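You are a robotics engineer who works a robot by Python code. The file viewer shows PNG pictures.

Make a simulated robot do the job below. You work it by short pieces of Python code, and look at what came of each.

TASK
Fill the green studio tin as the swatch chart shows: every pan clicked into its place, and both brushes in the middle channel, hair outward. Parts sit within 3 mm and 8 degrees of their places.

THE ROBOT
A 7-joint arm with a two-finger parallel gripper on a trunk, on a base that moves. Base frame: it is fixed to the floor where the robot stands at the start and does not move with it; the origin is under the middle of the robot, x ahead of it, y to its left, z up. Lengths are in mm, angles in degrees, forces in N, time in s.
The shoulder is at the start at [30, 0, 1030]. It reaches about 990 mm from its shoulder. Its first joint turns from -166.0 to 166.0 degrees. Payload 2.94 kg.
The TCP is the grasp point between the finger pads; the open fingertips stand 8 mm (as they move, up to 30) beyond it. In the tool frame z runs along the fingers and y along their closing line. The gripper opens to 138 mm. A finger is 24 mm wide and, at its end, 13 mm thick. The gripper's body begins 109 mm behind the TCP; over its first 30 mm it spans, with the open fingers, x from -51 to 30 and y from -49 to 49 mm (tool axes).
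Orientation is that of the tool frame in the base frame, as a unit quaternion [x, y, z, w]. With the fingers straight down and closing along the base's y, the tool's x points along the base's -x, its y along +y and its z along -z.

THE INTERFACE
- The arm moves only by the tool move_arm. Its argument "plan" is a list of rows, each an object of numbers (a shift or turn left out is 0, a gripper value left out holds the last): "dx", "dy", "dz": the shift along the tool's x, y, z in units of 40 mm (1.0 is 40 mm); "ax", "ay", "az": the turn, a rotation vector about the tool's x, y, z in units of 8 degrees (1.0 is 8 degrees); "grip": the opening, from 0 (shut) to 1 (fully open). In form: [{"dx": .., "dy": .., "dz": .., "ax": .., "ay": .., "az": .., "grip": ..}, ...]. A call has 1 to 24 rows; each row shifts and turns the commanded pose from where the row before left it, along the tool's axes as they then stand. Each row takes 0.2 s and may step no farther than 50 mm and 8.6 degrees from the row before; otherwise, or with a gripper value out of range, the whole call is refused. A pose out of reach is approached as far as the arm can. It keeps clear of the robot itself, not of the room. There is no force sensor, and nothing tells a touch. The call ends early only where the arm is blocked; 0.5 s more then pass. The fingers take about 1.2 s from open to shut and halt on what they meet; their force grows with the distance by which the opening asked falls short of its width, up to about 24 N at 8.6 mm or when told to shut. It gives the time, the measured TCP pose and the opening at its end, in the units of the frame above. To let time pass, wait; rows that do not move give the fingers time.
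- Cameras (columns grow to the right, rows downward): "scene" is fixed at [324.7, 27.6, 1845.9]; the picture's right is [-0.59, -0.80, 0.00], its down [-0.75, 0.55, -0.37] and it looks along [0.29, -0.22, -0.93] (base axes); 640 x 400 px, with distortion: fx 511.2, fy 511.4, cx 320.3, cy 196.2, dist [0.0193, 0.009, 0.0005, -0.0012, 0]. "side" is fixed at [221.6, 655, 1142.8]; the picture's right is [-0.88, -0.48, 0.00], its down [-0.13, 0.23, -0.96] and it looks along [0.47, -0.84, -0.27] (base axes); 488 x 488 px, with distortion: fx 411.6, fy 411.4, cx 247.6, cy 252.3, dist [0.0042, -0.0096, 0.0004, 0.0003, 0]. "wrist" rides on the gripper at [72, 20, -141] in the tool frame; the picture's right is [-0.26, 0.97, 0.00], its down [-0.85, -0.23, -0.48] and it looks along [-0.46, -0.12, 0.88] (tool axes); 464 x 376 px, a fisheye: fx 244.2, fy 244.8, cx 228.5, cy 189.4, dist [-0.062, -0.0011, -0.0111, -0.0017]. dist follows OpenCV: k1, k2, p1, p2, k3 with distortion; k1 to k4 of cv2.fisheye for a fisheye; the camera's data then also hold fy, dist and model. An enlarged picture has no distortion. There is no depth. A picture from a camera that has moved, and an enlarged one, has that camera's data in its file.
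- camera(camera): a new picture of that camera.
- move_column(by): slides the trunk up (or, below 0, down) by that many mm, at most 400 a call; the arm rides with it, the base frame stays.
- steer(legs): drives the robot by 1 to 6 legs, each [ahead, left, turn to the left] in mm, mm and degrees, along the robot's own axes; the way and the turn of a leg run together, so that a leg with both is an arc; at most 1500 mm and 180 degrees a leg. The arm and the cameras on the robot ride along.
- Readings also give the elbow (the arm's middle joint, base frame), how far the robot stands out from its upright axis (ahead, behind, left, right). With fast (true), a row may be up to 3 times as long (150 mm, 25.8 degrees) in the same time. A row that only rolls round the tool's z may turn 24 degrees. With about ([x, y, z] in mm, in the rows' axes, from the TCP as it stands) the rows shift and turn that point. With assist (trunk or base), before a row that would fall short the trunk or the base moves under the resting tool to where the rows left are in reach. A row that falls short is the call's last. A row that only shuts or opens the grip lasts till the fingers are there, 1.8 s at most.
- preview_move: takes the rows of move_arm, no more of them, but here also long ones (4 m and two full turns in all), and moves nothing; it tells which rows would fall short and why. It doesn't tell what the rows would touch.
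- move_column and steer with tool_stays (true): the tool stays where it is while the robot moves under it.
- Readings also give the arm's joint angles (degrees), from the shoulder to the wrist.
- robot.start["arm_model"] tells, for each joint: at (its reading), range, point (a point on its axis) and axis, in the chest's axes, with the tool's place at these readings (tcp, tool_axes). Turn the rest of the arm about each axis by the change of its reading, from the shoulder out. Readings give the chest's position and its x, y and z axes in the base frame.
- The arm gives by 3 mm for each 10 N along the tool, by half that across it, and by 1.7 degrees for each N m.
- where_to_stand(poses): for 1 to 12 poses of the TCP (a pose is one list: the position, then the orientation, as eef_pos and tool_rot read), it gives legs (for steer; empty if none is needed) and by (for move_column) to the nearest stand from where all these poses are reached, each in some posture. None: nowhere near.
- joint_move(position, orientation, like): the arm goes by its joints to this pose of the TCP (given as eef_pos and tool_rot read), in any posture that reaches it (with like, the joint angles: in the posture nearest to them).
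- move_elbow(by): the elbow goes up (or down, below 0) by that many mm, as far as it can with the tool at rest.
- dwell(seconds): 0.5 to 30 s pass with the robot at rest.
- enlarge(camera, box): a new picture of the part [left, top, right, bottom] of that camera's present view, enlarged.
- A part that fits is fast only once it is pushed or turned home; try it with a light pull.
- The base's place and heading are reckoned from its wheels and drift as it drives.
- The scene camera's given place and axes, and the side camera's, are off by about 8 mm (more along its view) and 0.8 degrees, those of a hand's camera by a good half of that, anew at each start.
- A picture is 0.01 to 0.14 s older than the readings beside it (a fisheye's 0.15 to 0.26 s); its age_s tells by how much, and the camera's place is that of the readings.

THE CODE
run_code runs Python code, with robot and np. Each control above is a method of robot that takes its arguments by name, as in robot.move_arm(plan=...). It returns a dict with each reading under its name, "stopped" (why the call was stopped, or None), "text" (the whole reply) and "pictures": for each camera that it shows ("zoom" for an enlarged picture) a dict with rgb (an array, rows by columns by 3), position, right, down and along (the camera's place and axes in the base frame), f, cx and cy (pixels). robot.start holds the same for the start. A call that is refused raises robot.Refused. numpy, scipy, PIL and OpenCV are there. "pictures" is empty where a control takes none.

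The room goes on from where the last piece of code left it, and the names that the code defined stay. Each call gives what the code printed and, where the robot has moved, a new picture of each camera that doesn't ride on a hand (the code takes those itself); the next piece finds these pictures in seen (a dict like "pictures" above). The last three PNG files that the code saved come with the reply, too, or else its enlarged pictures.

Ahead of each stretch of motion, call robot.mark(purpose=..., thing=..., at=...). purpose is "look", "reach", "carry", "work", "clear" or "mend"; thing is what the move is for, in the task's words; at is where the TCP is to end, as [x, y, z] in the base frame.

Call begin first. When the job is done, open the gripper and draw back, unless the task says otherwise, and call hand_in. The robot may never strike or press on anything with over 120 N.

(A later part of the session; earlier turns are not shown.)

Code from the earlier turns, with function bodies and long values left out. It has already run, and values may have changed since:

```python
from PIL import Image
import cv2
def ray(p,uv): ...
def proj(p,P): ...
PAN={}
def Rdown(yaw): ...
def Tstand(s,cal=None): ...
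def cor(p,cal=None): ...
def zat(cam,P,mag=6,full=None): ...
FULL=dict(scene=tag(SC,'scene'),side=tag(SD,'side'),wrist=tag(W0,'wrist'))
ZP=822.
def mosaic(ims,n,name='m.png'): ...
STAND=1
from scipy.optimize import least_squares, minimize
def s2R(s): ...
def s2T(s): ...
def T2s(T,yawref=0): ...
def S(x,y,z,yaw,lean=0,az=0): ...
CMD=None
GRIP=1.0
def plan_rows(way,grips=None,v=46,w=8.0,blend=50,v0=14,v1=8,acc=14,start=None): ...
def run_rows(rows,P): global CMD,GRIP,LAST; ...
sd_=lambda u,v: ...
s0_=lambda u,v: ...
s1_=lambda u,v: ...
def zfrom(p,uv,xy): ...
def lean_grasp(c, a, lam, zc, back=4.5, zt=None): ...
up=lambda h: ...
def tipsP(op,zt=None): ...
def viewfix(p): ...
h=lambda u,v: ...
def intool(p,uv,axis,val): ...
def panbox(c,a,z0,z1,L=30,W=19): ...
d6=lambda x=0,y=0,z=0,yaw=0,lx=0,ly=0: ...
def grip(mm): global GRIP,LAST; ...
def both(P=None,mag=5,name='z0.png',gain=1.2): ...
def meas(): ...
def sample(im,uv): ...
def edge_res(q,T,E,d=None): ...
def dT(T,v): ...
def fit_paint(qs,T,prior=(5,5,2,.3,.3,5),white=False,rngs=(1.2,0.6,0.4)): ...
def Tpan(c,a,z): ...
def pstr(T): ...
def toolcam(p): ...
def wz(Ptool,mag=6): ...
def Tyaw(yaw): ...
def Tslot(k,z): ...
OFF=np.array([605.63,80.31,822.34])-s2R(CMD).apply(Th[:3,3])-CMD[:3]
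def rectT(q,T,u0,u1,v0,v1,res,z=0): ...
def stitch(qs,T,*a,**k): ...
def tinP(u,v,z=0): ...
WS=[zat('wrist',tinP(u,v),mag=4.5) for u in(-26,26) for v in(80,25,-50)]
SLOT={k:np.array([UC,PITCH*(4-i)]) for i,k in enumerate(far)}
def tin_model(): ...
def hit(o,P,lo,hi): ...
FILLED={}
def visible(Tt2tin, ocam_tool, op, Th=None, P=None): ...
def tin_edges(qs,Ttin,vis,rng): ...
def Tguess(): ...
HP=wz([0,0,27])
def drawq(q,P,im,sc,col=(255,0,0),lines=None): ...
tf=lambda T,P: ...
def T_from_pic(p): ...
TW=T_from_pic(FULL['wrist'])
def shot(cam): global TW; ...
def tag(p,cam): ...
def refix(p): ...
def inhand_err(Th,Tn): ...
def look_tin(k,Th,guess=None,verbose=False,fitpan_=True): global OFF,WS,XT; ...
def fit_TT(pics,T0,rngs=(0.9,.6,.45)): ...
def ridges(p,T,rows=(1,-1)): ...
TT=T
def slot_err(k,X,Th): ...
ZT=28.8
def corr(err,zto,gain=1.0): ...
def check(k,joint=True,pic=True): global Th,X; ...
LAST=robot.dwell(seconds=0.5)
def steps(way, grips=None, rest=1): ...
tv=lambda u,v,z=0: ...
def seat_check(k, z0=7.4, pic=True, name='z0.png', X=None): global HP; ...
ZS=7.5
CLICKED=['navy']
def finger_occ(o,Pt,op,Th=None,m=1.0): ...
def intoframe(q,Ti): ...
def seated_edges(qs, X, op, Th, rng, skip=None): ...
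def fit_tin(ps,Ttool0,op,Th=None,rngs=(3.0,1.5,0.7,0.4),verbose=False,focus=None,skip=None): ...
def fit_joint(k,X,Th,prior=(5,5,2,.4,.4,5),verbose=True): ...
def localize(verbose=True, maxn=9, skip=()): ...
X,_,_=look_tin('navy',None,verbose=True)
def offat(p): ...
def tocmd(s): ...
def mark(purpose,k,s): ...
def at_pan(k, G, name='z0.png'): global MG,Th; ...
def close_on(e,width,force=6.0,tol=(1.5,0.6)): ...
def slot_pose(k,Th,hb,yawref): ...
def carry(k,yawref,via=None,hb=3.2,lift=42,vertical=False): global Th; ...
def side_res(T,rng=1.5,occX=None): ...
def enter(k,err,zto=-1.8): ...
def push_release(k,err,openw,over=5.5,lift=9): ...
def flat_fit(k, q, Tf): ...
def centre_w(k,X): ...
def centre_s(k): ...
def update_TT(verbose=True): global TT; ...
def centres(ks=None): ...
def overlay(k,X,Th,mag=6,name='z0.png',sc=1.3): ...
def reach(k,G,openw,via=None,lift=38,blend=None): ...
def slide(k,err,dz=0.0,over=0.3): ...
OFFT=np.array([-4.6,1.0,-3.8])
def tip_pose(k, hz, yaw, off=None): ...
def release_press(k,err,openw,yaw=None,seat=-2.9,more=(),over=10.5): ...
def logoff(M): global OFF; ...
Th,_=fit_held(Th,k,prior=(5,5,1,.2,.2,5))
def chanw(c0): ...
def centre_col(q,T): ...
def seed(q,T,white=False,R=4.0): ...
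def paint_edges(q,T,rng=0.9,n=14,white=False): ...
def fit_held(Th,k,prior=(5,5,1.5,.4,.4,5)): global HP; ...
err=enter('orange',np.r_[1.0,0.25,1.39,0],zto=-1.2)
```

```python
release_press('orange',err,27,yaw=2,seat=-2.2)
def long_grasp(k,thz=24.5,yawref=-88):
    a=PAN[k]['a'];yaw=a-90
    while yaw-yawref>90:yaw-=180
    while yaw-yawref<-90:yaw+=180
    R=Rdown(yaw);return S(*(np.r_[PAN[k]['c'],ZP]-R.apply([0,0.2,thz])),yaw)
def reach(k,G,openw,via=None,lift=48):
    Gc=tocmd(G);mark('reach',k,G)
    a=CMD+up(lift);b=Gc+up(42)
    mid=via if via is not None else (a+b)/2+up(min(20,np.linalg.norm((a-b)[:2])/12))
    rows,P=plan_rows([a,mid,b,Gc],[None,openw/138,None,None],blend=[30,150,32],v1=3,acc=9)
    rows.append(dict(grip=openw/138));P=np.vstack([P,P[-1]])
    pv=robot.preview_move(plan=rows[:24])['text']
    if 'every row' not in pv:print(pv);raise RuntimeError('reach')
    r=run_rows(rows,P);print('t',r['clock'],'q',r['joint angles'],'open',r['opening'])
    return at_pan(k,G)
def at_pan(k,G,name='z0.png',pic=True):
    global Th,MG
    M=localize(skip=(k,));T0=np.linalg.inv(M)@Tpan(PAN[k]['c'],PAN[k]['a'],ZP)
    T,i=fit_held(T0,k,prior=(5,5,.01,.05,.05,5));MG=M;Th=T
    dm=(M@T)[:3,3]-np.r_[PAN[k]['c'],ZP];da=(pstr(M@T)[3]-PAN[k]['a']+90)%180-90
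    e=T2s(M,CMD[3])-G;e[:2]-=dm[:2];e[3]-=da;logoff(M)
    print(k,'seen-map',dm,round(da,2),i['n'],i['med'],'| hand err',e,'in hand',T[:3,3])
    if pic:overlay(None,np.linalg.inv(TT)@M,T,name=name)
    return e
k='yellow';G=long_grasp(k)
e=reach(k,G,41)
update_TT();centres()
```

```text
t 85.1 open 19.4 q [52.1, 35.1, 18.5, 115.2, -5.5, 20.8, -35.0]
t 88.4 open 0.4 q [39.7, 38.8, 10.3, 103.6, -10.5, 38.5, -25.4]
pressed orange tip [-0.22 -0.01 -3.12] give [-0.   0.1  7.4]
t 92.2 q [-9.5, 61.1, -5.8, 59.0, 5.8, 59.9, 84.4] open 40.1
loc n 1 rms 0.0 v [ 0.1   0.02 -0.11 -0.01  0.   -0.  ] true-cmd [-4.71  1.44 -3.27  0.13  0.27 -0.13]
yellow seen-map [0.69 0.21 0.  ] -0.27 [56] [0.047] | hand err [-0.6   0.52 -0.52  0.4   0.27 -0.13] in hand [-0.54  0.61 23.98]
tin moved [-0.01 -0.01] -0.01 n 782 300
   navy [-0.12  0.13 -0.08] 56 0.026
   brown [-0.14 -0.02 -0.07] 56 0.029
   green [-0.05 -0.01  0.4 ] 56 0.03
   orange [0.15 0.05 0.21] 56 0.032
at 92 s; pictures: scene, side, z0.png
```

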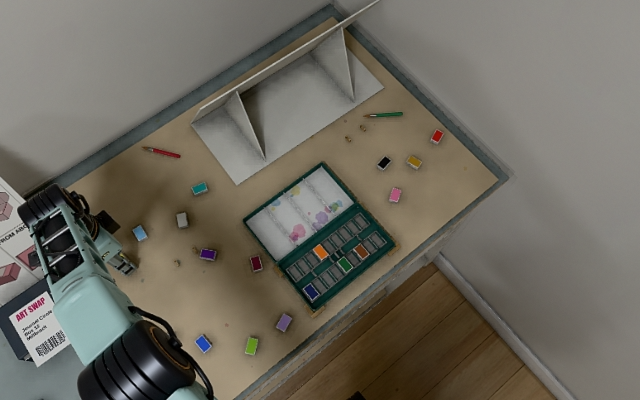

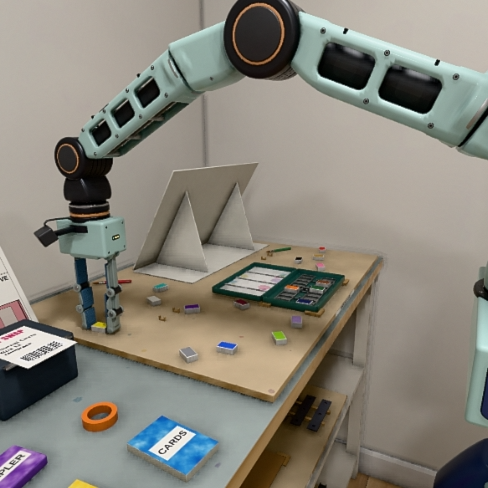

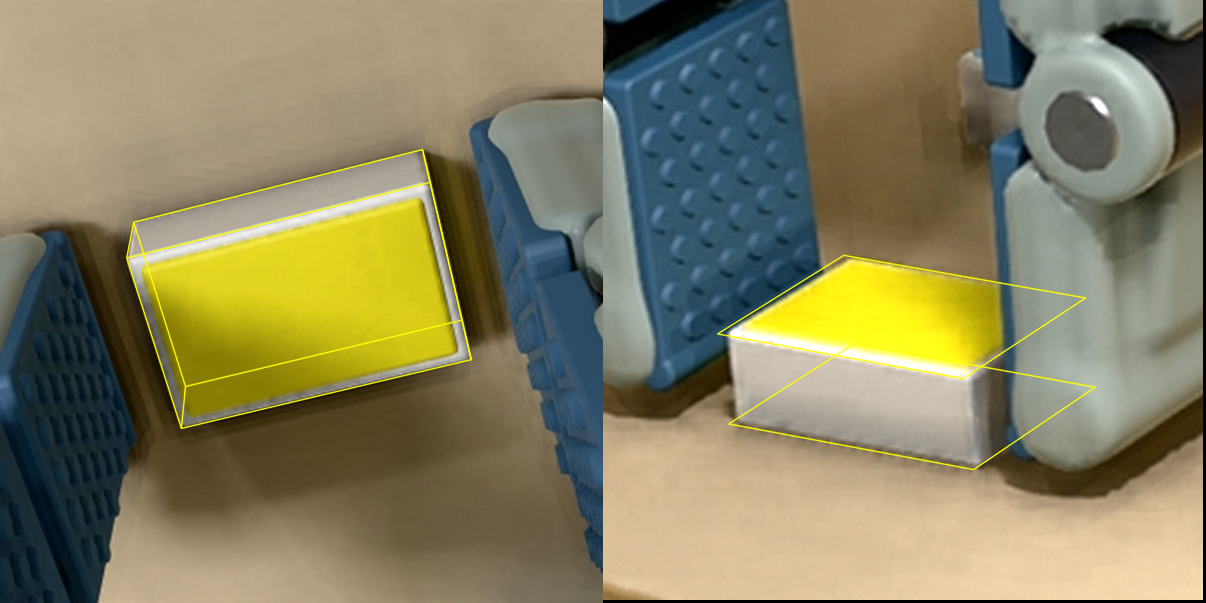

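```python
def tips_overlay(M,name='z0.png'):
    op=LAST['opening'];B=zat('side',tf(M,[[0,0,15]])[0]);im=np.clip(cv2.resize(B['rgb'],None,fx=2,fy=2,interpolation=cv2.INTER_CUBIC)*1.25,0,255).astype(np.uint8)
    drawq(cor(B),tf(M,[[12,op/2,ZT],[-12,op/2,ZT],[12,-op/2,ZT],[-12,-op/2,ZT]]),im,2,(255,255,0),[(0,1),(2,3)])
    drawq(cor(B),tf(M,[[14,s*(op/2+13.5),-8.7] for s in(1,-1)]),im,2)
    Image.fromarray(im[150:800,100:900]).save(name);return B
B=tips_overlay(MG)
Mi=np.linalg.inv(MG)
Tw,i=fit_held(Th,k,prior=(5,5,3,.05,.05,5));print(Tw[:3,3])
```

```text
[-0.19  0.69 23.17]
at 92 s; pictures: z0.png
```

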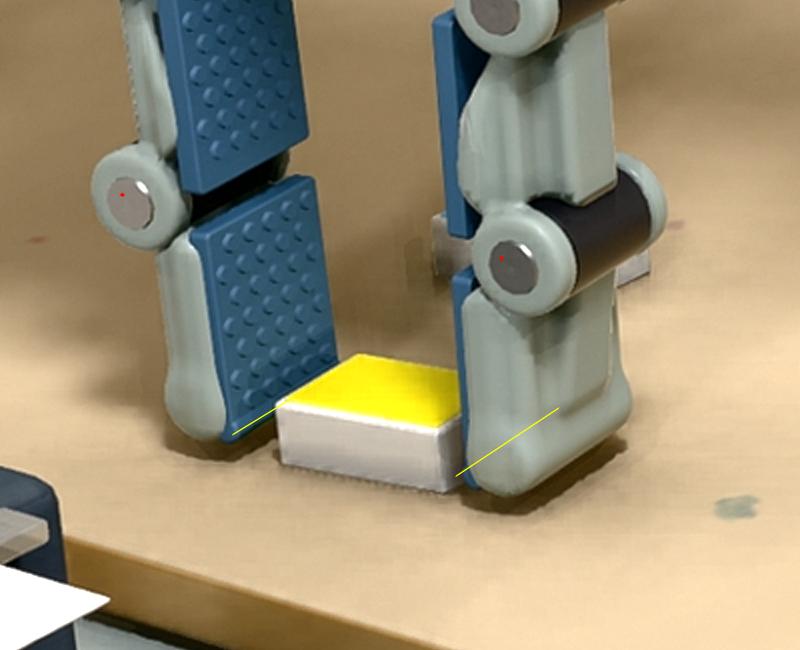

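```python
def hinge_shift(M):
    # shift (map) that the side camera sees for the finger hinges; two constraints across its ray
    op=LAST['opening'];q=cor(zat('side',tf(M,[[0,0,5]])[0]));im=cv2.GaussianBlur(q['rgb'].astype(np.float32),(0,0),0.9)
    side=1 if (M[:3,0]@(q['position']-M[:3,3]))>0 else -1
    t=np.linspace(0,2*np.pi,48,endpoint=False);out=[]
    for s in(1,-1):
        c=np.array([14*side,s*(op/2+13.5),-8.7]);circ=lambda r:proj(q,tf(M,c+np.c_[0*t,r*np.cos(t),r*np.sin(t)]))
        a,b=circ(3.1),circ(5.0);g=np.arange(-12,12.1,.5);DX,DY=np.meshgrid(g,g);D=np.c_[DX.ravel(),DY.ravel()]
        A_=sample(im,a[None]+D[:,None]);B_=sample(im,b[None]+D[:,None])
        gr=lambda x:(x[...,1]-x[...,0])/(x.sum(-1)+30)
        m1,m2=circ(3.7),circ(4.5);E=np.abs(sample(im,m1[None]+D[:,None])-sample(im,m2[None]+D[:,None])).sum(-1)
        sc=(gr(B_)-gr(A_)).mean(1)*600+np.minimum(E,90).mean(1)*.5-B_.sum(-1).std(1)*.25-A_.sum(-1).std(1)*.25
        j=sc.argmax();uv=proj(q,tf(M,[c]))[0]+D[j];out.append((tf(M,[c])[0],ray(q,[uv])[0],q['position'],D[j],sc[j]))
    return out
def at_pan(k,G,name='z0.png',pic=True):
    global Th,MG
    M=localize(skip=(k,),verbose=False);P0=Tpan(PAN[k]['c'],PAN[k]['a'],ZP)
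    T,i=fit_held(np.linalg.inv(M)@P0,k,prior=(5,5,3,.05,.05,5));zsize=T[2,3]
    o=toolcam(HP)['position'];d=M[:3,:3]@(T[:3,3]-o);d/=np.linalg.norm(d);oo=tf(M,[o])[0]
    Hs=hinge_shift(M) if abs(M[:3,0]@(cor(FULL['side'])['position']-M[:3,3]))/np.linalg.norm(cor(FULL['side'])['position']-M[:3,3])>0.45 else []
    if len(Hs)==2 and np.abs(Hs[0][3][1]-Hs[1][3][1])>2.5:Hs=[]
    perp=lambda w,d:w-(w@d)*d
    Psz=tf(M,[T[:3,3]])[0]
    def f(v):
        r=[perp(P0[:3,3]-oo-v,d)/.3,v/np.r_[3,3,1.0],[(Psz[2]+v[2]-ZP)/1.0]]
        for c,dd,os_,_,_ in Hs:r.append(perp(c+v-os_,dd)/.5)
        return np.concatenate(r)
    v=least_squares(f,np.zeros(3),loss='soft_l1',f_scale=2).x;M=M.copy();M[:3,3]+=v
    T0=T.copy();oo=tf(M,[o])[0];T0[:3,3]=tf(np.linalg.inv(M),[oo+d*(ZP-oo[2])/d[2]])[0];MG=M;Th=T=T0
    dm=(M@T)[:3,3]-P0[:3,3];da=(pstr(M@T)[3]-PAN[k]['a']+90)%180-90
    e=T2s(M,CMD[3])-G;e[:2]-=dm[:2];e[3]-=da;logoff(M)
    print(k,'v',v,'hinge',[h_[3] for h_ in Hs],'size z',round(zsize,1),i['n'],i['med'],'| hand err',e,'in hand',T[:3,3])
    if pic:overlay(None,np.linalg.inv(TT)@M,T,name=name)
    return e
G=long_grasp(k,thz=25.0);e=at_pan(k,G,pic=False);B=tips_overlay(MG)
```

```text
yellow v [-0.74 -0.48 -1.45] hinge [array([3., 5.]), array([5. , 5.5])] size z 23.0 [56] [0.008] | hand err [-0.62 -0.18 -2.6   0.38  0.27 -0.14] in hand [ 0.15  0.74 22.4 ]
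at 92 s; pictures: z0.png
```

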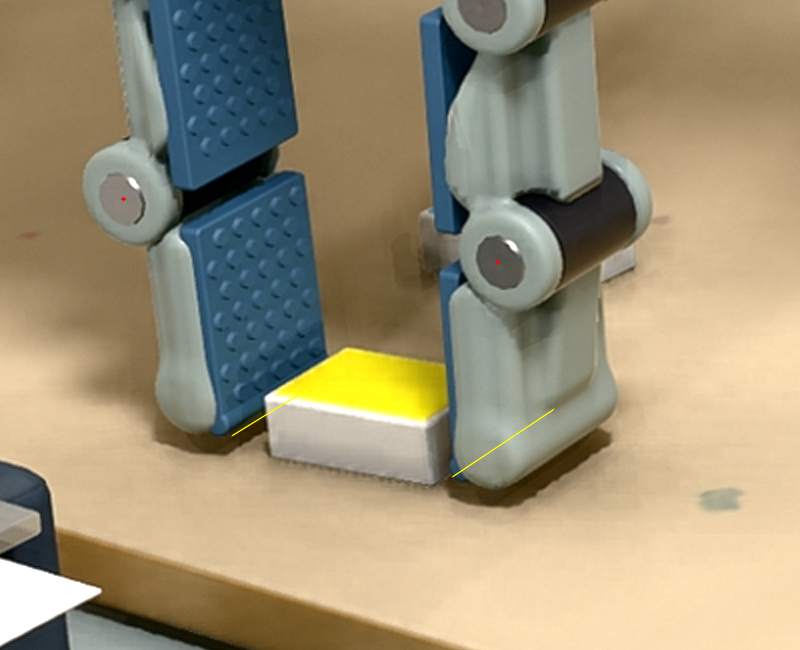

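```python
def check(k,joint=True,pic=False):
    global Th,X,WS,OFF,XT
    FULL['wrist']=shot('wrist');Tw,i=fit_held(Th,k)
    g=Tstand(STAND)@TW;gi=np.linalg.inv(g);WS=[];fc=toolcam(FULL['wrist'])
    for v in sorted((75,25,-25,-75),key=lambda v:abs(v-SLOT[k][1])):
        for u in(-28,28):
            P=tf(gi,[tinP(u,v)])[0];uv=proj(fc,P)[0]
            if -20<uv[0]<484 and -20<uv[1]<320:WS.append(wz(P,4.5))
    X,inf=fit_tin(WS,g,LAST['opening'],Tw);XT=X;OFF=T2s(TT@X,CMD[3])[:3]-CMD[:3];e0=slot_err(k,X,Tw)
    Th=fit_joint(k,X,Tw,verbose=False) if joint else Tw;e=slot_err(k,X,Th)
    print('  %s ERR'%k,e,'wrist',e0[:3],'hand',Th[:3,3],i['n'],i['med'],'tin',inf['n'],inf['nv'],round(inf['med'],2),'off',OFF.round(1))
    if pic:overlay(k,X,Th)
    if i['n'][0]<36 or i['med'][0]>0.06 or inf['nv']<20:overlay(k,X,Th);raise RuntimeError('doubtful fit')
    return e
def carry(k,yawref=-88,via=None,hb=5.0,lift=40,vertical=True):
    global Th
    PAN[k]['gone']=True
    G,Th=slot_pose(k,Th,hb,yawref)
    if vertical:
        p=tf(s2T(G),[Th[:3,3]])[0];G[4:]=0;G[:3]=p-s2R(G).apply(Th[:3,3])
    Gc=G-d6(*OFFT);mark('carry',k,G+up(-hb-1.5))
    a=CMD+up(lift);b=Gc+up(30)
    rows,P=plan_rows([a]+([via] if via is not None else [])+[b,Gc],blend=[30]+([120] if via is not None else [])+[22],v1=2,acc=8)
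    rows.append(dict(grip=GRIP));P=np.vstack([P,P[-1]])
    r=run_rows(rows,P);print('t',r['clock'],'q',r['joint angles'],'open',r['opening'])
    return check(k)
def qsteps(way,grips=None,rest=2):
    import io,contextlib
    with contextlib.redirect_stdout(io.StringIO()):return steps(way,grips,rest)
def insert(k,e,zin=-1.4,maxit=5):
    zc=CMD[2]-e[2]      # command height minus pan height while free
    for it in range(maxit):
        pre=e[2]-(CMD[2]-zc);lat=np.abs(e[:2]).max()
        if e[2]<-0.6 and lat<0.8:break
        c=e.copy()
        if abs(c[3])<0.45:c[3]=0
        if e[2]>2.4:
            c[:2]-=0.5*(TT[:3,:3].T@(OFF-OFFT))[:2];qsteps([corr(c,(e[2]+1.2)/2),corr(c,1.2)])
        elif pre<0.7 or e[2]>0.55:
            if e[2]>0.55:zc=CMD[2]-e[2]
            if lat>1.1:qsteps([corr(c,max(e[2],0.8))])
            else:qsteps([corr(c,min(e[2],0.7)),corr(c,-0.3),corr(c,zin)])
        else:
            d=np.array([-(x+np.sign(x)*0.3) if abs(x)>0.3 else -x*0.5 for x in c[:2]]);b=CMD+d6(yaw=-c[3])
            qsteps([b+tv(*(d*.3),pre+0.2),b+tv(*d,pre+0.2),b+tv(*d,pre-0.6),b+tv(*d,pre+zin)])
        e=check(k)
    overlay(k,X,Th);print('t',LAST['clock']);return e
def pinch(k,e,width=30,force=5.5):
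    global Th
    z=Th[2,3]-(e[2] if (abs(e[2])>=0.6 or np.abs(e[:2]).max()>=1.5 or abs(e[3])>=2) else 0)
    close_on(e,width,force)
    FULL['wrist']=shot('wrist');T=Th.copy();T[:3,3]=[0,0.2,z] if np.hypot(*CMD[4:])<1 else T[:3,3]
    Th,i=fit_held(T,k,prior=(5,5,.5,.2,.2,5));print('held',Th[:3,3],i['n'],i['med'])
    assert width-1.5<LAST['opening']<width+1.5 and i['n'][0]>=36
pinch(k,e);err=carry(k);err=insert(k,err)
```

```text
t 93.1 open 35.3 q [-9.6, 60.9, -6.0, 58.8, 5.9, 60.3, 84.9]
open 30.0
held [-1.16  0.18 27.  ] [55] [0.013]
t 97.2 q [20.3, 34.9, -8.4, 108.9, 7.6, 36.7, 54.6] open 30.0
  yellow ERR [-0.39 -0.71  6.04  0.06  0.   -0.93] wrist [-0.36 -0.58  6.33] hand [-1.41  0.08 27.82] [54] [0.011] tin 205 79 0.04 off [-4.9  0.9 -1.9]
  yellow ERR [ 0.13  0.69  1.35  0.03  0.16 -0.98] wrist [-0.04 -0.11 -0.53] hand [-0.54  0.29 25.73] [55] [0.007] tin 179 66 0.04 off [-4.8  0.8 -3.9]
  yellow ERR [-0.03  0.46 -0.89  0.04  0.07 -0.85] wrist [-0.15 -0.2  -2.42] hand [-0.64  0.26 25.95] [55] [0.009] tin 175 66 0.04 off [-4.9  1.3 -3.2]
t 99.2
at 99 s; pictures: scene, side, z0.png
```

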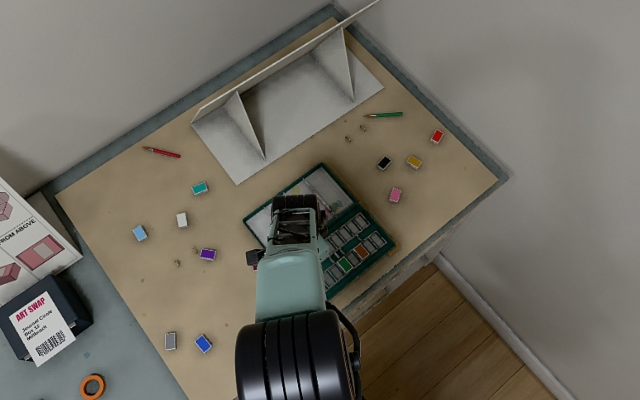

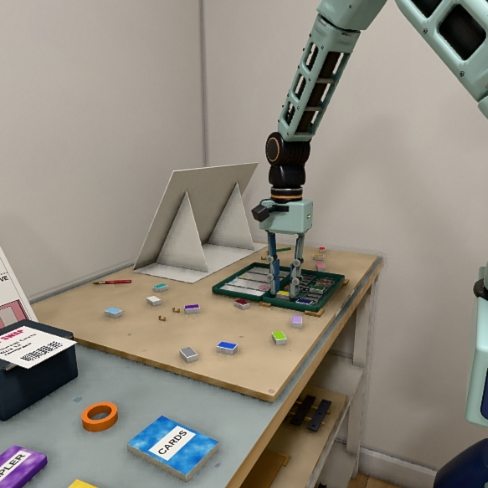

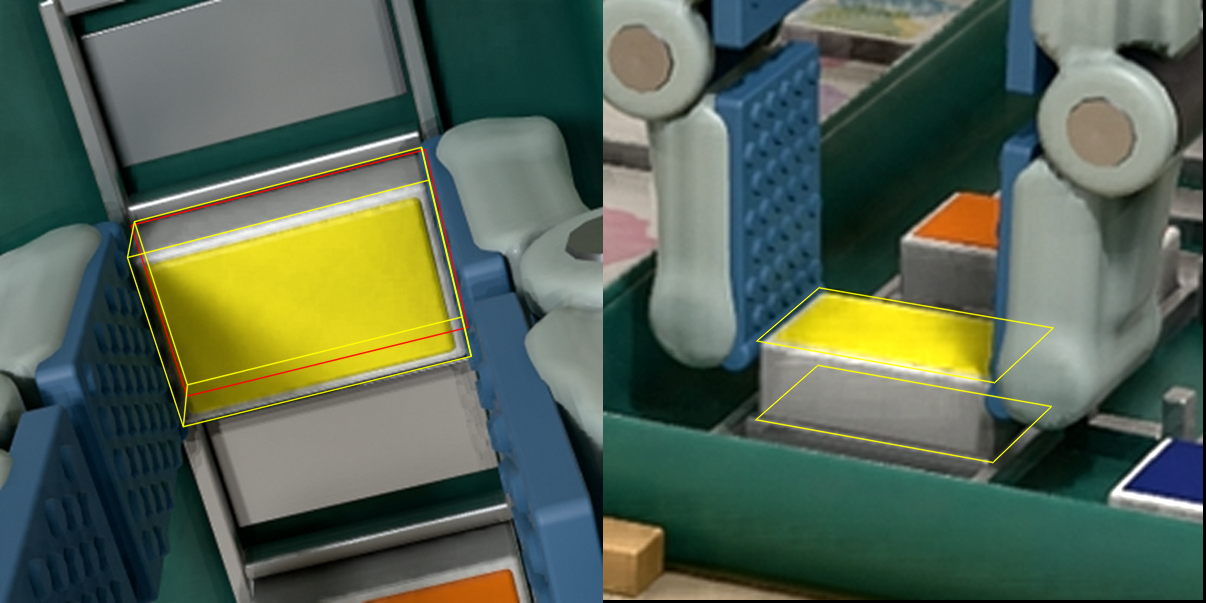

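```python
def release_press(k,err,openw=36,yaw=None,seat=-1.8,over=10.0,pic=False):
    yaw=CMD[3] if yaw is None else yaw
    dz=min(0,seat-err[2])
    if dz<-0.6:qsteps([CMD+up(dz)],rest=0)
    grip(openw)
    mark('work',k,tip_pose(k,0,yaw,np.zeros(3)))
    a=CMD.copy();H=tip_pose(k,2.2,yaw);mid=(a+H)/2;mid[2]=max(H[2],a[2]+4)-0.5;H[2]=max(H[2],mid[2])
    if np.hypot(*a[4:])<2:way=[a+up((H[2]-a[2])*.7),H];gr=[None,None]
    else:way=[a+up(5),mid+up(2),H];gr=[None,None,None]
    way+=[H,H,tip_pose(k,-1.5,yaw),tip_pose(k,-6.5,yaw),tip_pose(k,-over,yaw),tip_pose(k,-over,yaw)];gr+=[0]*6
    qsteps(way,gr,rest=1)
    FILLED[k]=ZS
    X,_,_=look_tin(k,None);tp=(X@[0,0,29.8,1])[:3]-np.r_[SLOT[k],ZS];print('pressed',k,'tip',tp,'give',(OFF-OFFT).round(1),'open',LAST['opening'])
    if pic or tp[2]>-1.8:overlay(k,X,None,name='z1.png')
    if tp[2]>-1.2:raise RuntimeError('pan stands high')
def centres(ks=None):
    out=[]
    for k in (ks or FILLED):
        try:e,n,m=centre_s(k)
        except Exception:continue
        if n>=45:
            e[0]-=0.12*np.sign(SLOT[k][0]);out.append('%s %s'%(k,e))
            if k not in CLICKED and np.abs(e[:2]).max()<0.22:CLICKED.append(k)
    print('  centres:','; '.join(out))
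def close_on(e,width,force=6.0,tol=(1.5,0.7)):
    d=-e.copy();d[4:]=0
    if np.abs(d[:2]).max()<tol[0] and abs(d[2])<tol[1] and abs(d[3])<2:
        r=grip(width-force)
    else:
        d[2]*=0.65 if d[2]>0 else 0.85
        qsteps([CMD+d*0.6,CMD+d],[None,(width+5)/138],rest=0);r=grip(width-force)
    print('open',r['opening']);return r
release_press('yellow',np.r_[0,0,-1.5],pic=True)
k='sky';G=long_grasp(k,thz=24.0);e=reach(k,G,41)
update_TT();centres()
```

```text
pressed yellow tip [ 0.5   0.26 -3.64] give [0.3 0.3 6.4] open 0.0
t 105.7 q [-4.8, 67.4, -8.7, 46.4, 8.8, 66.7, 89.1] open 40.7
sky v [ 0.48 -0.42 -1.06] hinge [array([-0.5,  3. ]), array([2. , 3.5])] size z 25.0 [56] [0.008] | hand err [ 0.07 -0.12 -0.6   0.46 -0.07  0.08] in hand [ 0.09  0.16 23.4 ]
tin moved [0.01 0.  ] -0.0 n 742 277
  centres: navy [ 0.    0.14 -0.08]; brown [-0.01 -0.01 -0.1 ]; green [ 0.07 -0.    0.34]; orange [0.04 0.06 0.22]; yellow [ 0.05  0.08 -0.28]
at 106 s; pictures: scene, side, z1.png, z0.png
```

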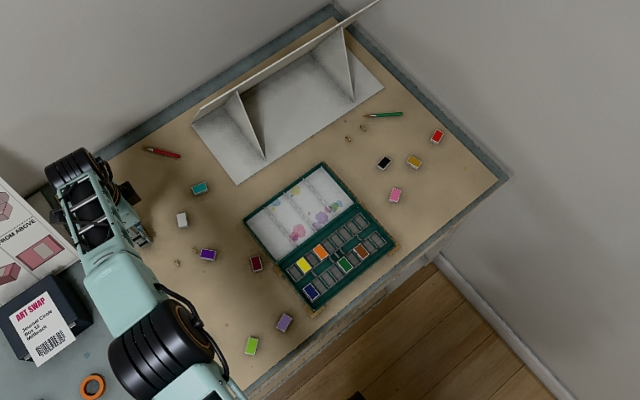

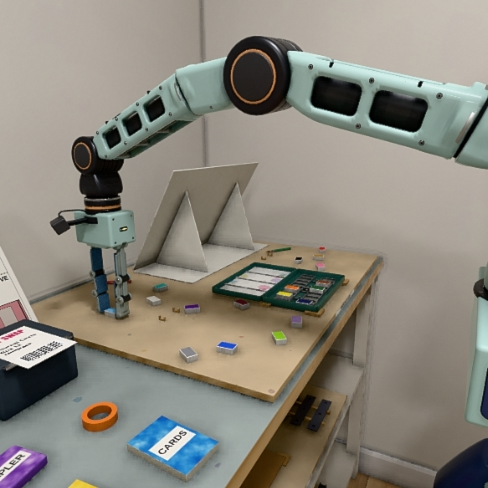

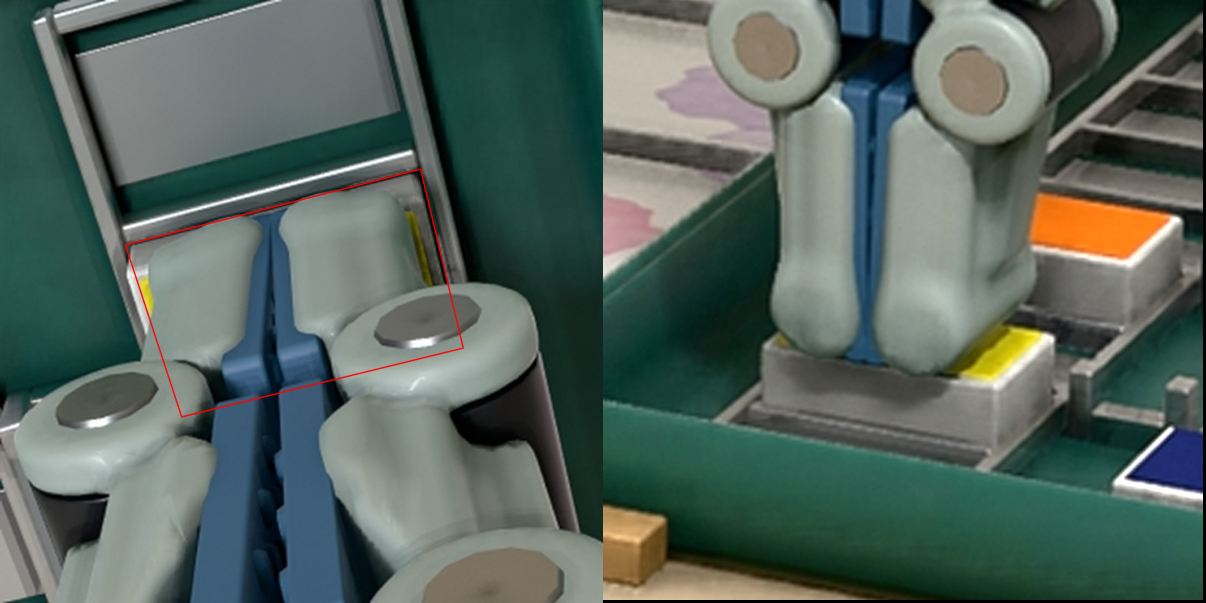

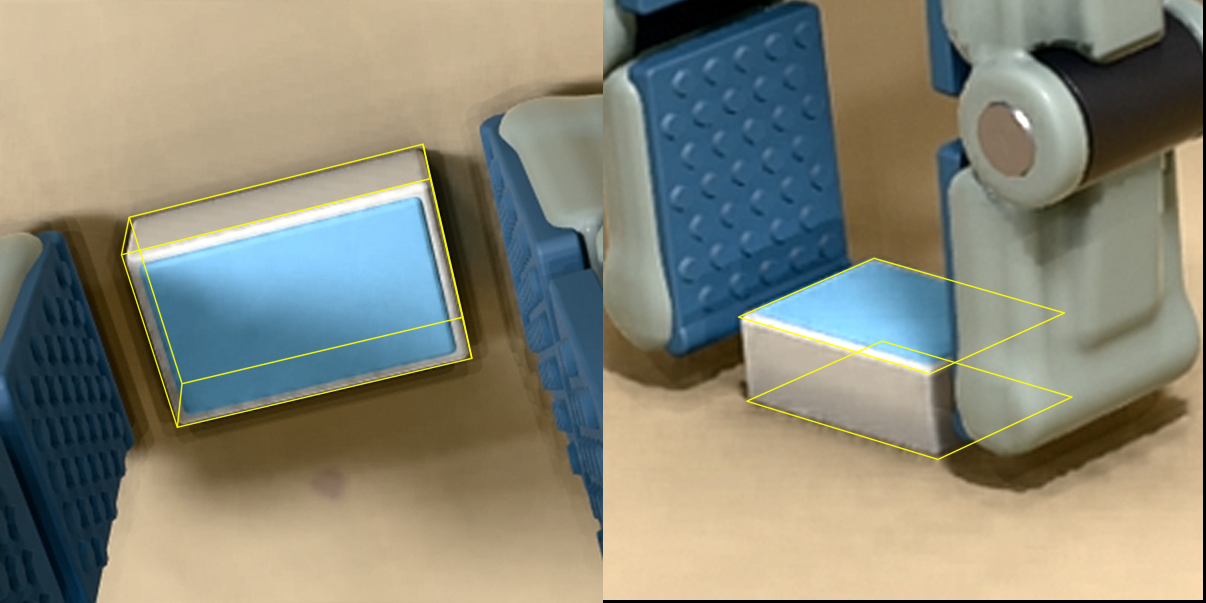

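```python
pinch(k,e);err=carry(k);err=insert(k,err)
```

```text
open 30.3
held [ 0.27  0.2  23.53] [43] [0.016]
t 109.8 q [25.8, 32.1, -8.9, 115.3, 8.5, 33.1, 48.1] open 30.3
  sky ERR [ 0.26 -0.9   5.36 -0.28 -0.   -0.51] wrist [ 0.24 -1.09  4.9 ] hand [ 0.31  0.21 23.62] [46] [0.012] tin 294 121 0.06 off [-4.4  0.3 -3.4]
  sky ERR [-0.34 -0.82  0.45 -0.35  0.18 -0.6 ] wrist [-0.33 -0.91  0.21] hand [ 0.17  0.19 23.95] [47] [0.013] tin 280 116 0.06 off [-4.7 -0.  -3.8]
  sky ERR [ 0.44  0.67  0.16 -0.39  0.3  -0.6 ] wrist [ 0.43  0.44 -0.4 ] hand [ 0.31  0.19 23.62] [44] [0.01] tin 270 108 0.06 off [-4.3  0.5 -2.5]
  sky ERR [-0.15 -0.13 -1.03 -0.44  0.19 -0.54] wrist [-0.2  -0.39 -1.65] hand [ 0.32  0.21 23.59] [45] [0.012] tin 267 108 0.06 off [-4.2  0.6 -3.2]
t 113.1
at 113 s; pictures: scene, side, z0.png
```

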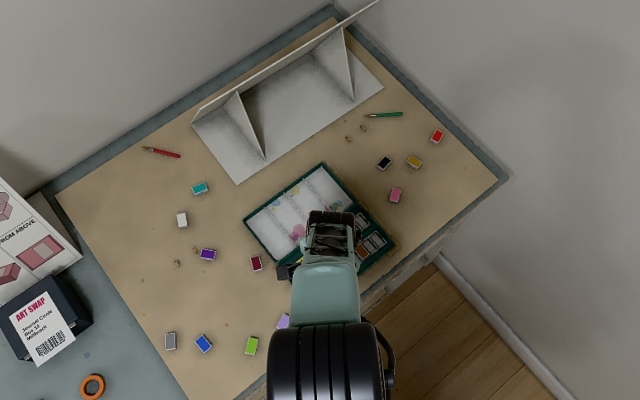

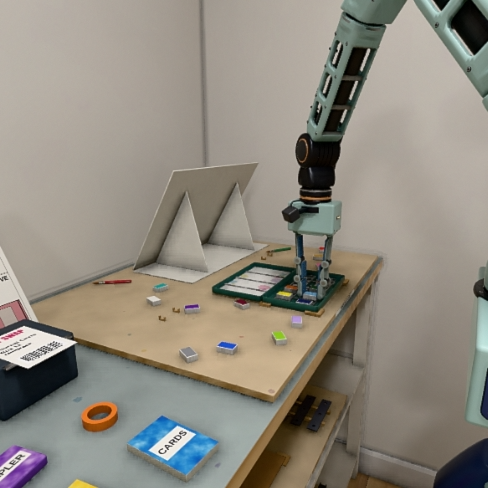

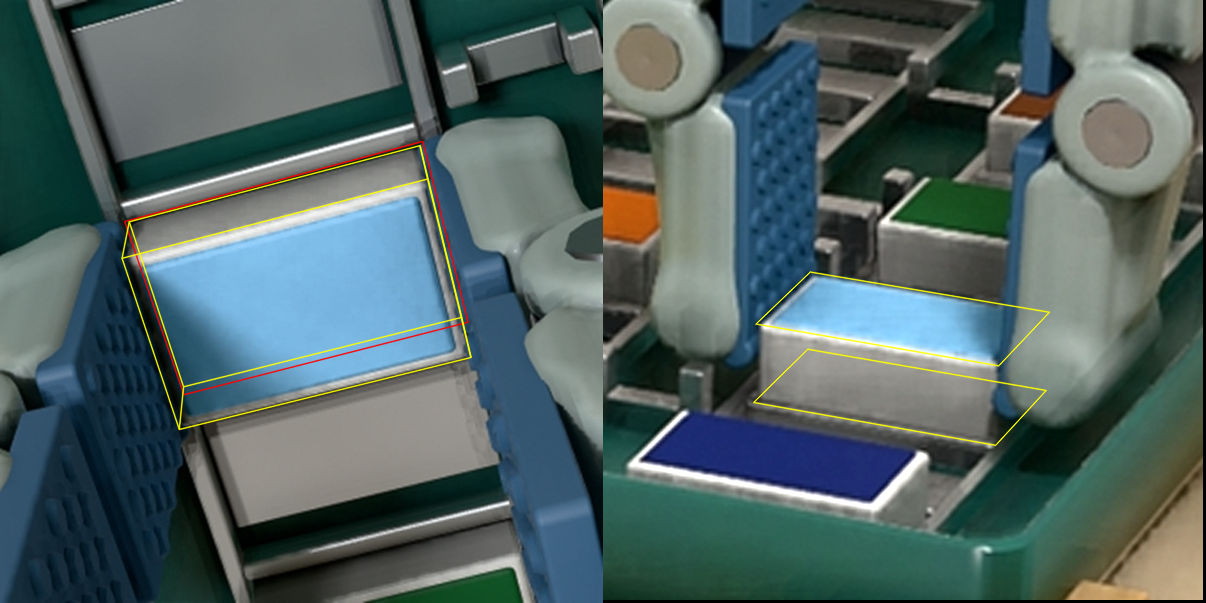

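```python
release_press('sky',err)
yw=CMD[3];mark('work','sky',tip_pose('sky',-5,yw,np.zeros(3)))
qsteps([tip_pose('sky',-3,yw),tip_pose('sky',1.5,yw),tip_pose('sky',1.5,yw)],[0,0,36/138],rest=0)
grip(36)
qsteps([tip_pose('sky',-2,yw),tip_pose('sky',-5.2,yw)],rest=0)
r=grip(29.0);print(r['opening'])
Th[:3,3]=[0,0.2,24.5];qsteps([CMD],rest=1);e=check('sky')
qsteps([CMD+up(1.5),CMD+up(3.0)]);e=check('sky',pic=True)
```

```text
pressed sky tip [ 1.05 -0.01 -3.06] give [0.9 0.2 6.9] open 0.1
29.8
  sky ERR [ 0.38  0.1  -2.57  0.21 -0.02 -0.6 ] wrist [ 0.32 -0.23 -3.37] hand [ 0.55  0.22 24.55] [55] [0.014] tin 265 108 0.06 off [-4.5  0.8 -3.5]
  sky ERR [ 0.22  1.19  0.88  0.13 -0.3  -1.1 ] wrist [0.21 1.17 0.83] hand [ 0.28  0.25 24.81] [53] [0.012] tin 270 108 0.06 off [-4.8  2.2 -2.8]
at 121 s; pictures: scene, side, z0.png
```

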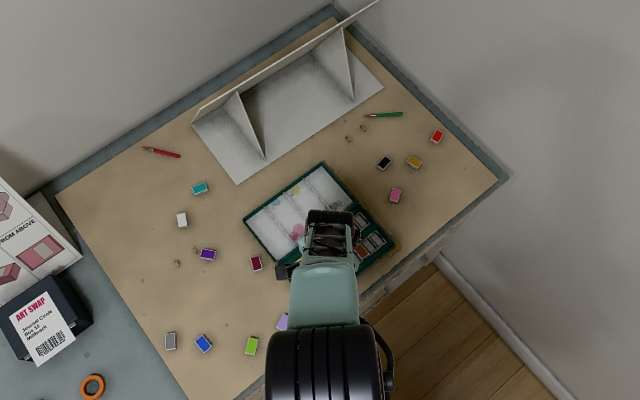

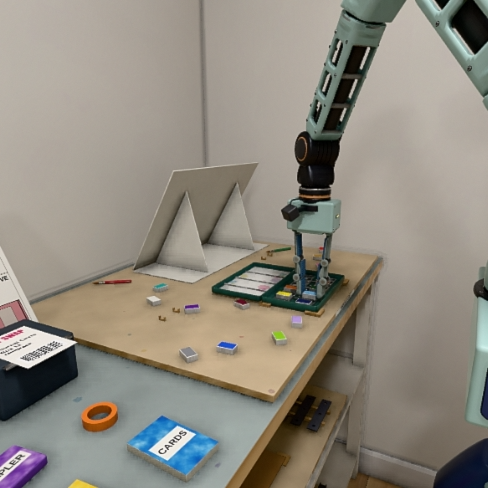

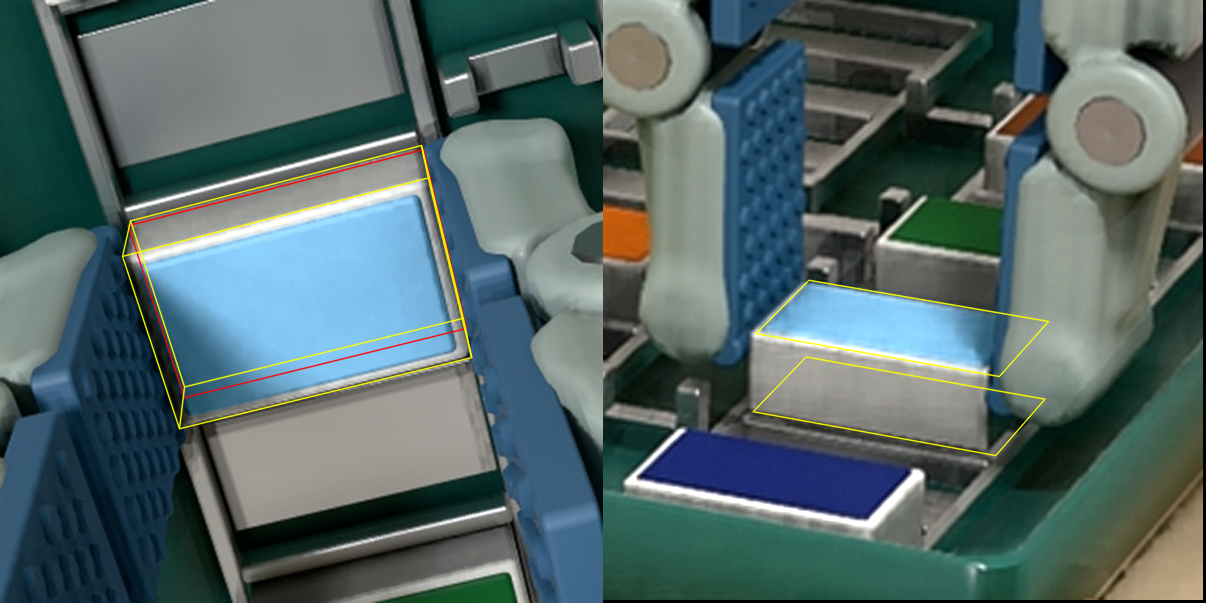

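```python
robot.mark(purpose='mend',thing='pale blue pan',at=[float(v) for v in tip_pose('sky',-5,yw,np.zeros(3))[:3]])
grip(25)
def insert(k,e,zin=-1.4,maxit=5):
    zc=CMD[2]-e[2]
    for it in range(maxit):
        pre=e[2]-(CMD[2]-zc);lat=np.abs(e[:2]).max()
        if e[2]<-0.6 and lat<0.8:break
        c=e.copy()
        if abs(c[3])<0.45:c[3]=0
        dev=(TT[:3,:3].T@(OFF-OFFT))[:2]
        if e[2]>2.6:
            c[:2]-=0.4*dev;qsteps([corr(c,(e[2]+1.7)/2),corr(c,1.7)])
        elif pre<0.7 or e[2]>0.55:
            if e[2]>0.55:zc=CMD[2]-e[2]
            c[:2]=0.85*(c[:2]-0.4*dev)
            if np.abs(c[:2]).max()>1.1:qsteps([corr(c,max(e[2]-.5,0.9))])
            else:qsteps([corr(c,min(e[2],0.8)),corr(c,-0.2),corr(c,zin)])
        else:
            d=np.array([-(x+np.sign(x)*0.2) if abs(x)>0.3 else -x*0.5 for x in c[:2]]);b=CMD+d6(yaw=-c[3])
            qsteps([b+tv(*(d*.3),pre+0.2),b+tv(*d,pre+0.2),b+tv(*d,pre-0.6),b+tv(*d,pre+zin)])
        e=check(k)
    overlay(k,X,Th);print('t',LAST['clock']);return e
OFFT[:]=[-4.5,0.8,-3.8]
err=insert('sky',e)
assert err[2]<-0.6
release_press('sky',err)
qsteps([tip_pose('sky',-3,yw),tip_pose('sky',1.5,yw),tip_pose('sky',1.5,yw)],[0,0,36/138],rest=0)
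grip(36)
qsteps([tip_pose('sky',-2,yw),tip_pose('sky',-5.2,yw)],rest=2)
X,_,_=look_tin('sky',None);print('before',centre_w('sky',X),'hand u,v',(X@[0,0,25,1])[:2]-SLOT['sky'])
```

```text
sky ERR [-0.32 -0.4  -1.85  0.08 -0.4  -0.96] wrist [-0.36 -0.47 -2.01] hand [ 0.33  0.23 24.7 ] [45] [0.011] tin 270 108 0.06 off [-5.   1.  -3.4]
t 122.9
pressed sky tip [-0.32  0.88 -3.14] give [-0.5  1.   6.9] open 0.2
before (array([ 0.04, -0.07,  0.08]), 56, 0.02) hand u,v [0.21 0.25]
at 128 s; pictures: scene, side, z0.png
```

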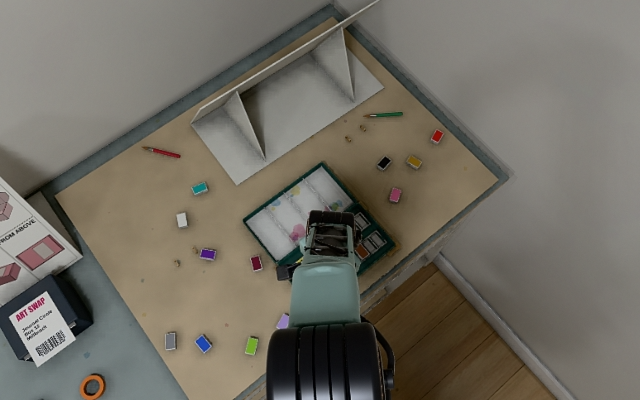

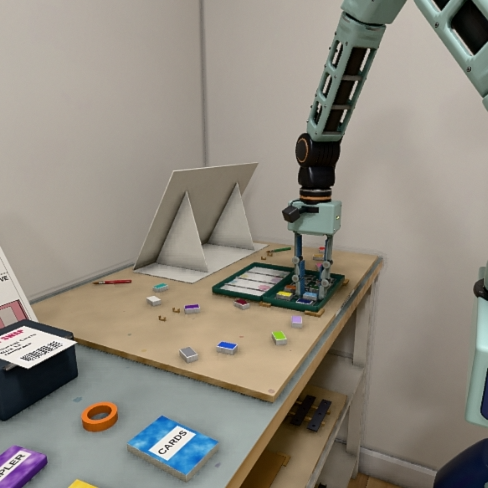

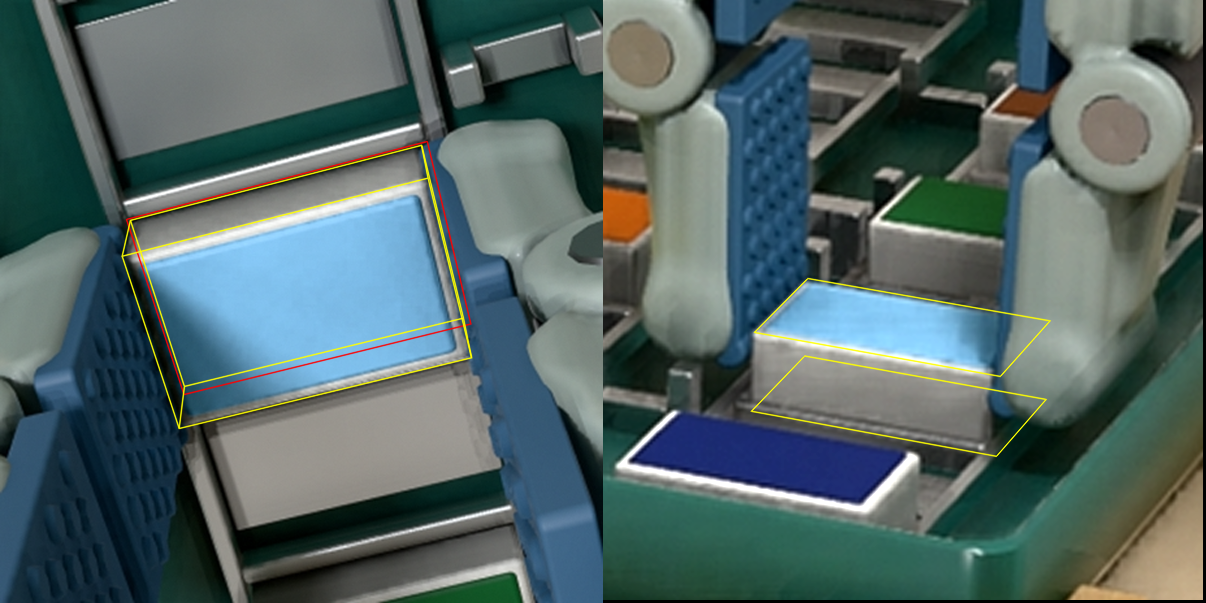

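```python
def cw(tag_):
    X,_,_=look_tin('sky',None);r=centre_w('sky',X);print(tag_,r,'hand',(X@[0,0,25,1])[:3]-np.r_[SLOT['sky'],ZS],'open',LAST['opening'],'side',side_res(Tslot('sky',ZS),occX=X).get('+v'))
cw('open')
grip(29.0);qsteps([CMD+tv(0.3,0.3,0),CMD+tv(0.5,0.6,0)]);cw('nudged')
grip(36);qsteps([CMD],rest=1);cw('released')
```

```text
open (array([ 0.04, -0.07,  0.08]), 56, 0.02) hand [0.21 0.25 0.84] open 36.2 side (24, -0.75, 0.24)
nudged (array([0.39, 0.35, 0.05]), 53, 0.026) hand [0.17 0.82 0.95] open 30.2 side (24, -0.29, 0.34)
released (array([-0.04,  0.42, -0.01]), 56, 0.017) hand [-0.18  1.61  0.91] open 35.8 side (24, 0.05, 0.29)
at 131 s; pictures: scene, side, 1155_zoom.png, 1156_zoom.png, 1157_zoom.png
```

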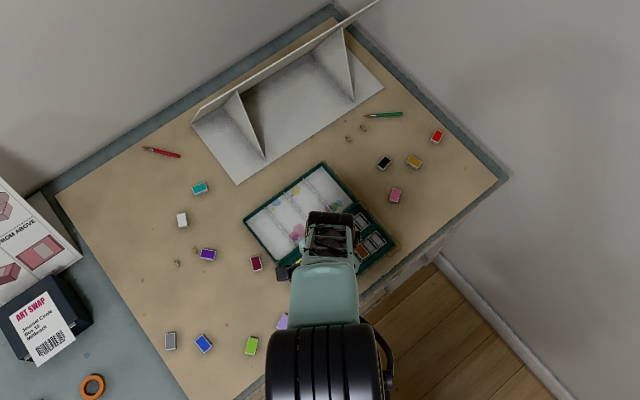

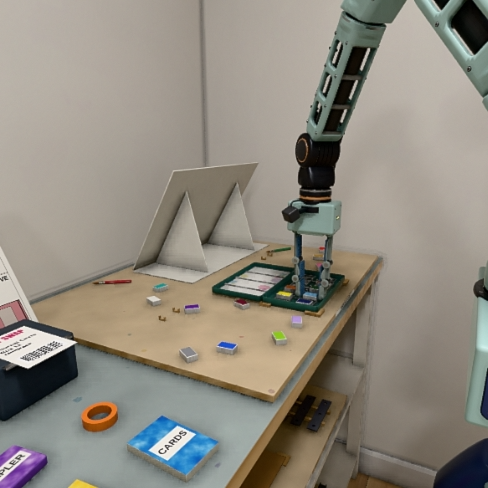

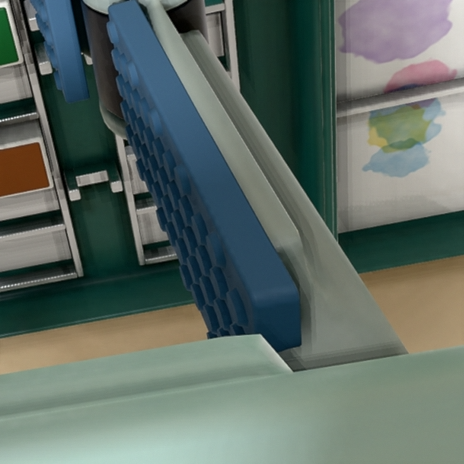

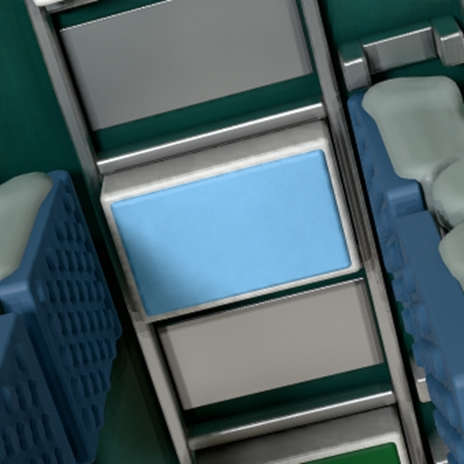

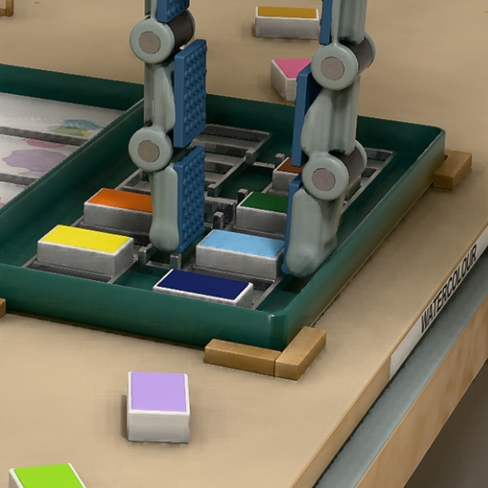

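```python
robot.mark(purpose='work',thing='pale blue pan',at=[float(v) for v in tip_pose('sky',0,yw,np.zeros(3))[:3]])
def sideimg(k):
    q=cor(zat('side',tinP(*SLOT[k],3)));c=proj(q,[tinP(*SLOT[k],3)])[0].astype(int)
    return np.clip(cv2.resize(q['rgb'][c[1]-45:c[1]+30,c[0]-55:c[0]+55],None,fx=4,fy=4,interpolation=cv2.INTER_CUBIC)*1.3,0,255).astype(np.uint8)
def tipz(k):
    X,_,_=look_tin(k,None);Hs=hinge_shift(TT@X);print('tip',(X@[0,0,29.8,1])[:3]-np.r_[SLOT[k],ZS],'give',(OFF-OFFT).round(1),'hinge px',[h_[3] for h_ in Hs])
ims=[sideimg('sky')]
tp_=lambda z:tip_pose('sky',z,yw)
qsteps([tp_(-1),tp_(2.2),tp_(2.2),tp_(2.2),tp_(-1.5),tp_(-6.5),tp_(-10)],[None,None,0,0,0,0,0]);tipz('sky');ims.append(sideimg('sky'))
qsteps([tp_(-13),tp_(-15.5)]);tipz('sky');ims.append(sideimg('sky'))
qsteps([tp_(-9),tp_(-3),tp_(1.5),tp_(1.5)],[0,0,0,36/138],rest=0);grip(36);qsteps([CMD],rest=1)
cw('after');ims.append(sideimg('sky'));mosaic(ims,2,'z0.png')
```

```text
tip [ 0.03  0.1  -3.07] give [-0.2  0.2  6.9] hinge px [array([ 2.5, -7.5]), array([-1. , -8.5])]
tip [ 0.06  0.09 -3.18] give [-0.1  0.2 12.3] hinge px [array([ 2.5, -7.5]), array([-1. , -8.5])]
after (array([-0.04,  0.03,  0.02]), 56, 0.02) hand [0.26 1.16 7.8 ] open 35.9 side (24, -0.72, 0.24)
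at 136 s; pictures: scene, side, z0.png
```

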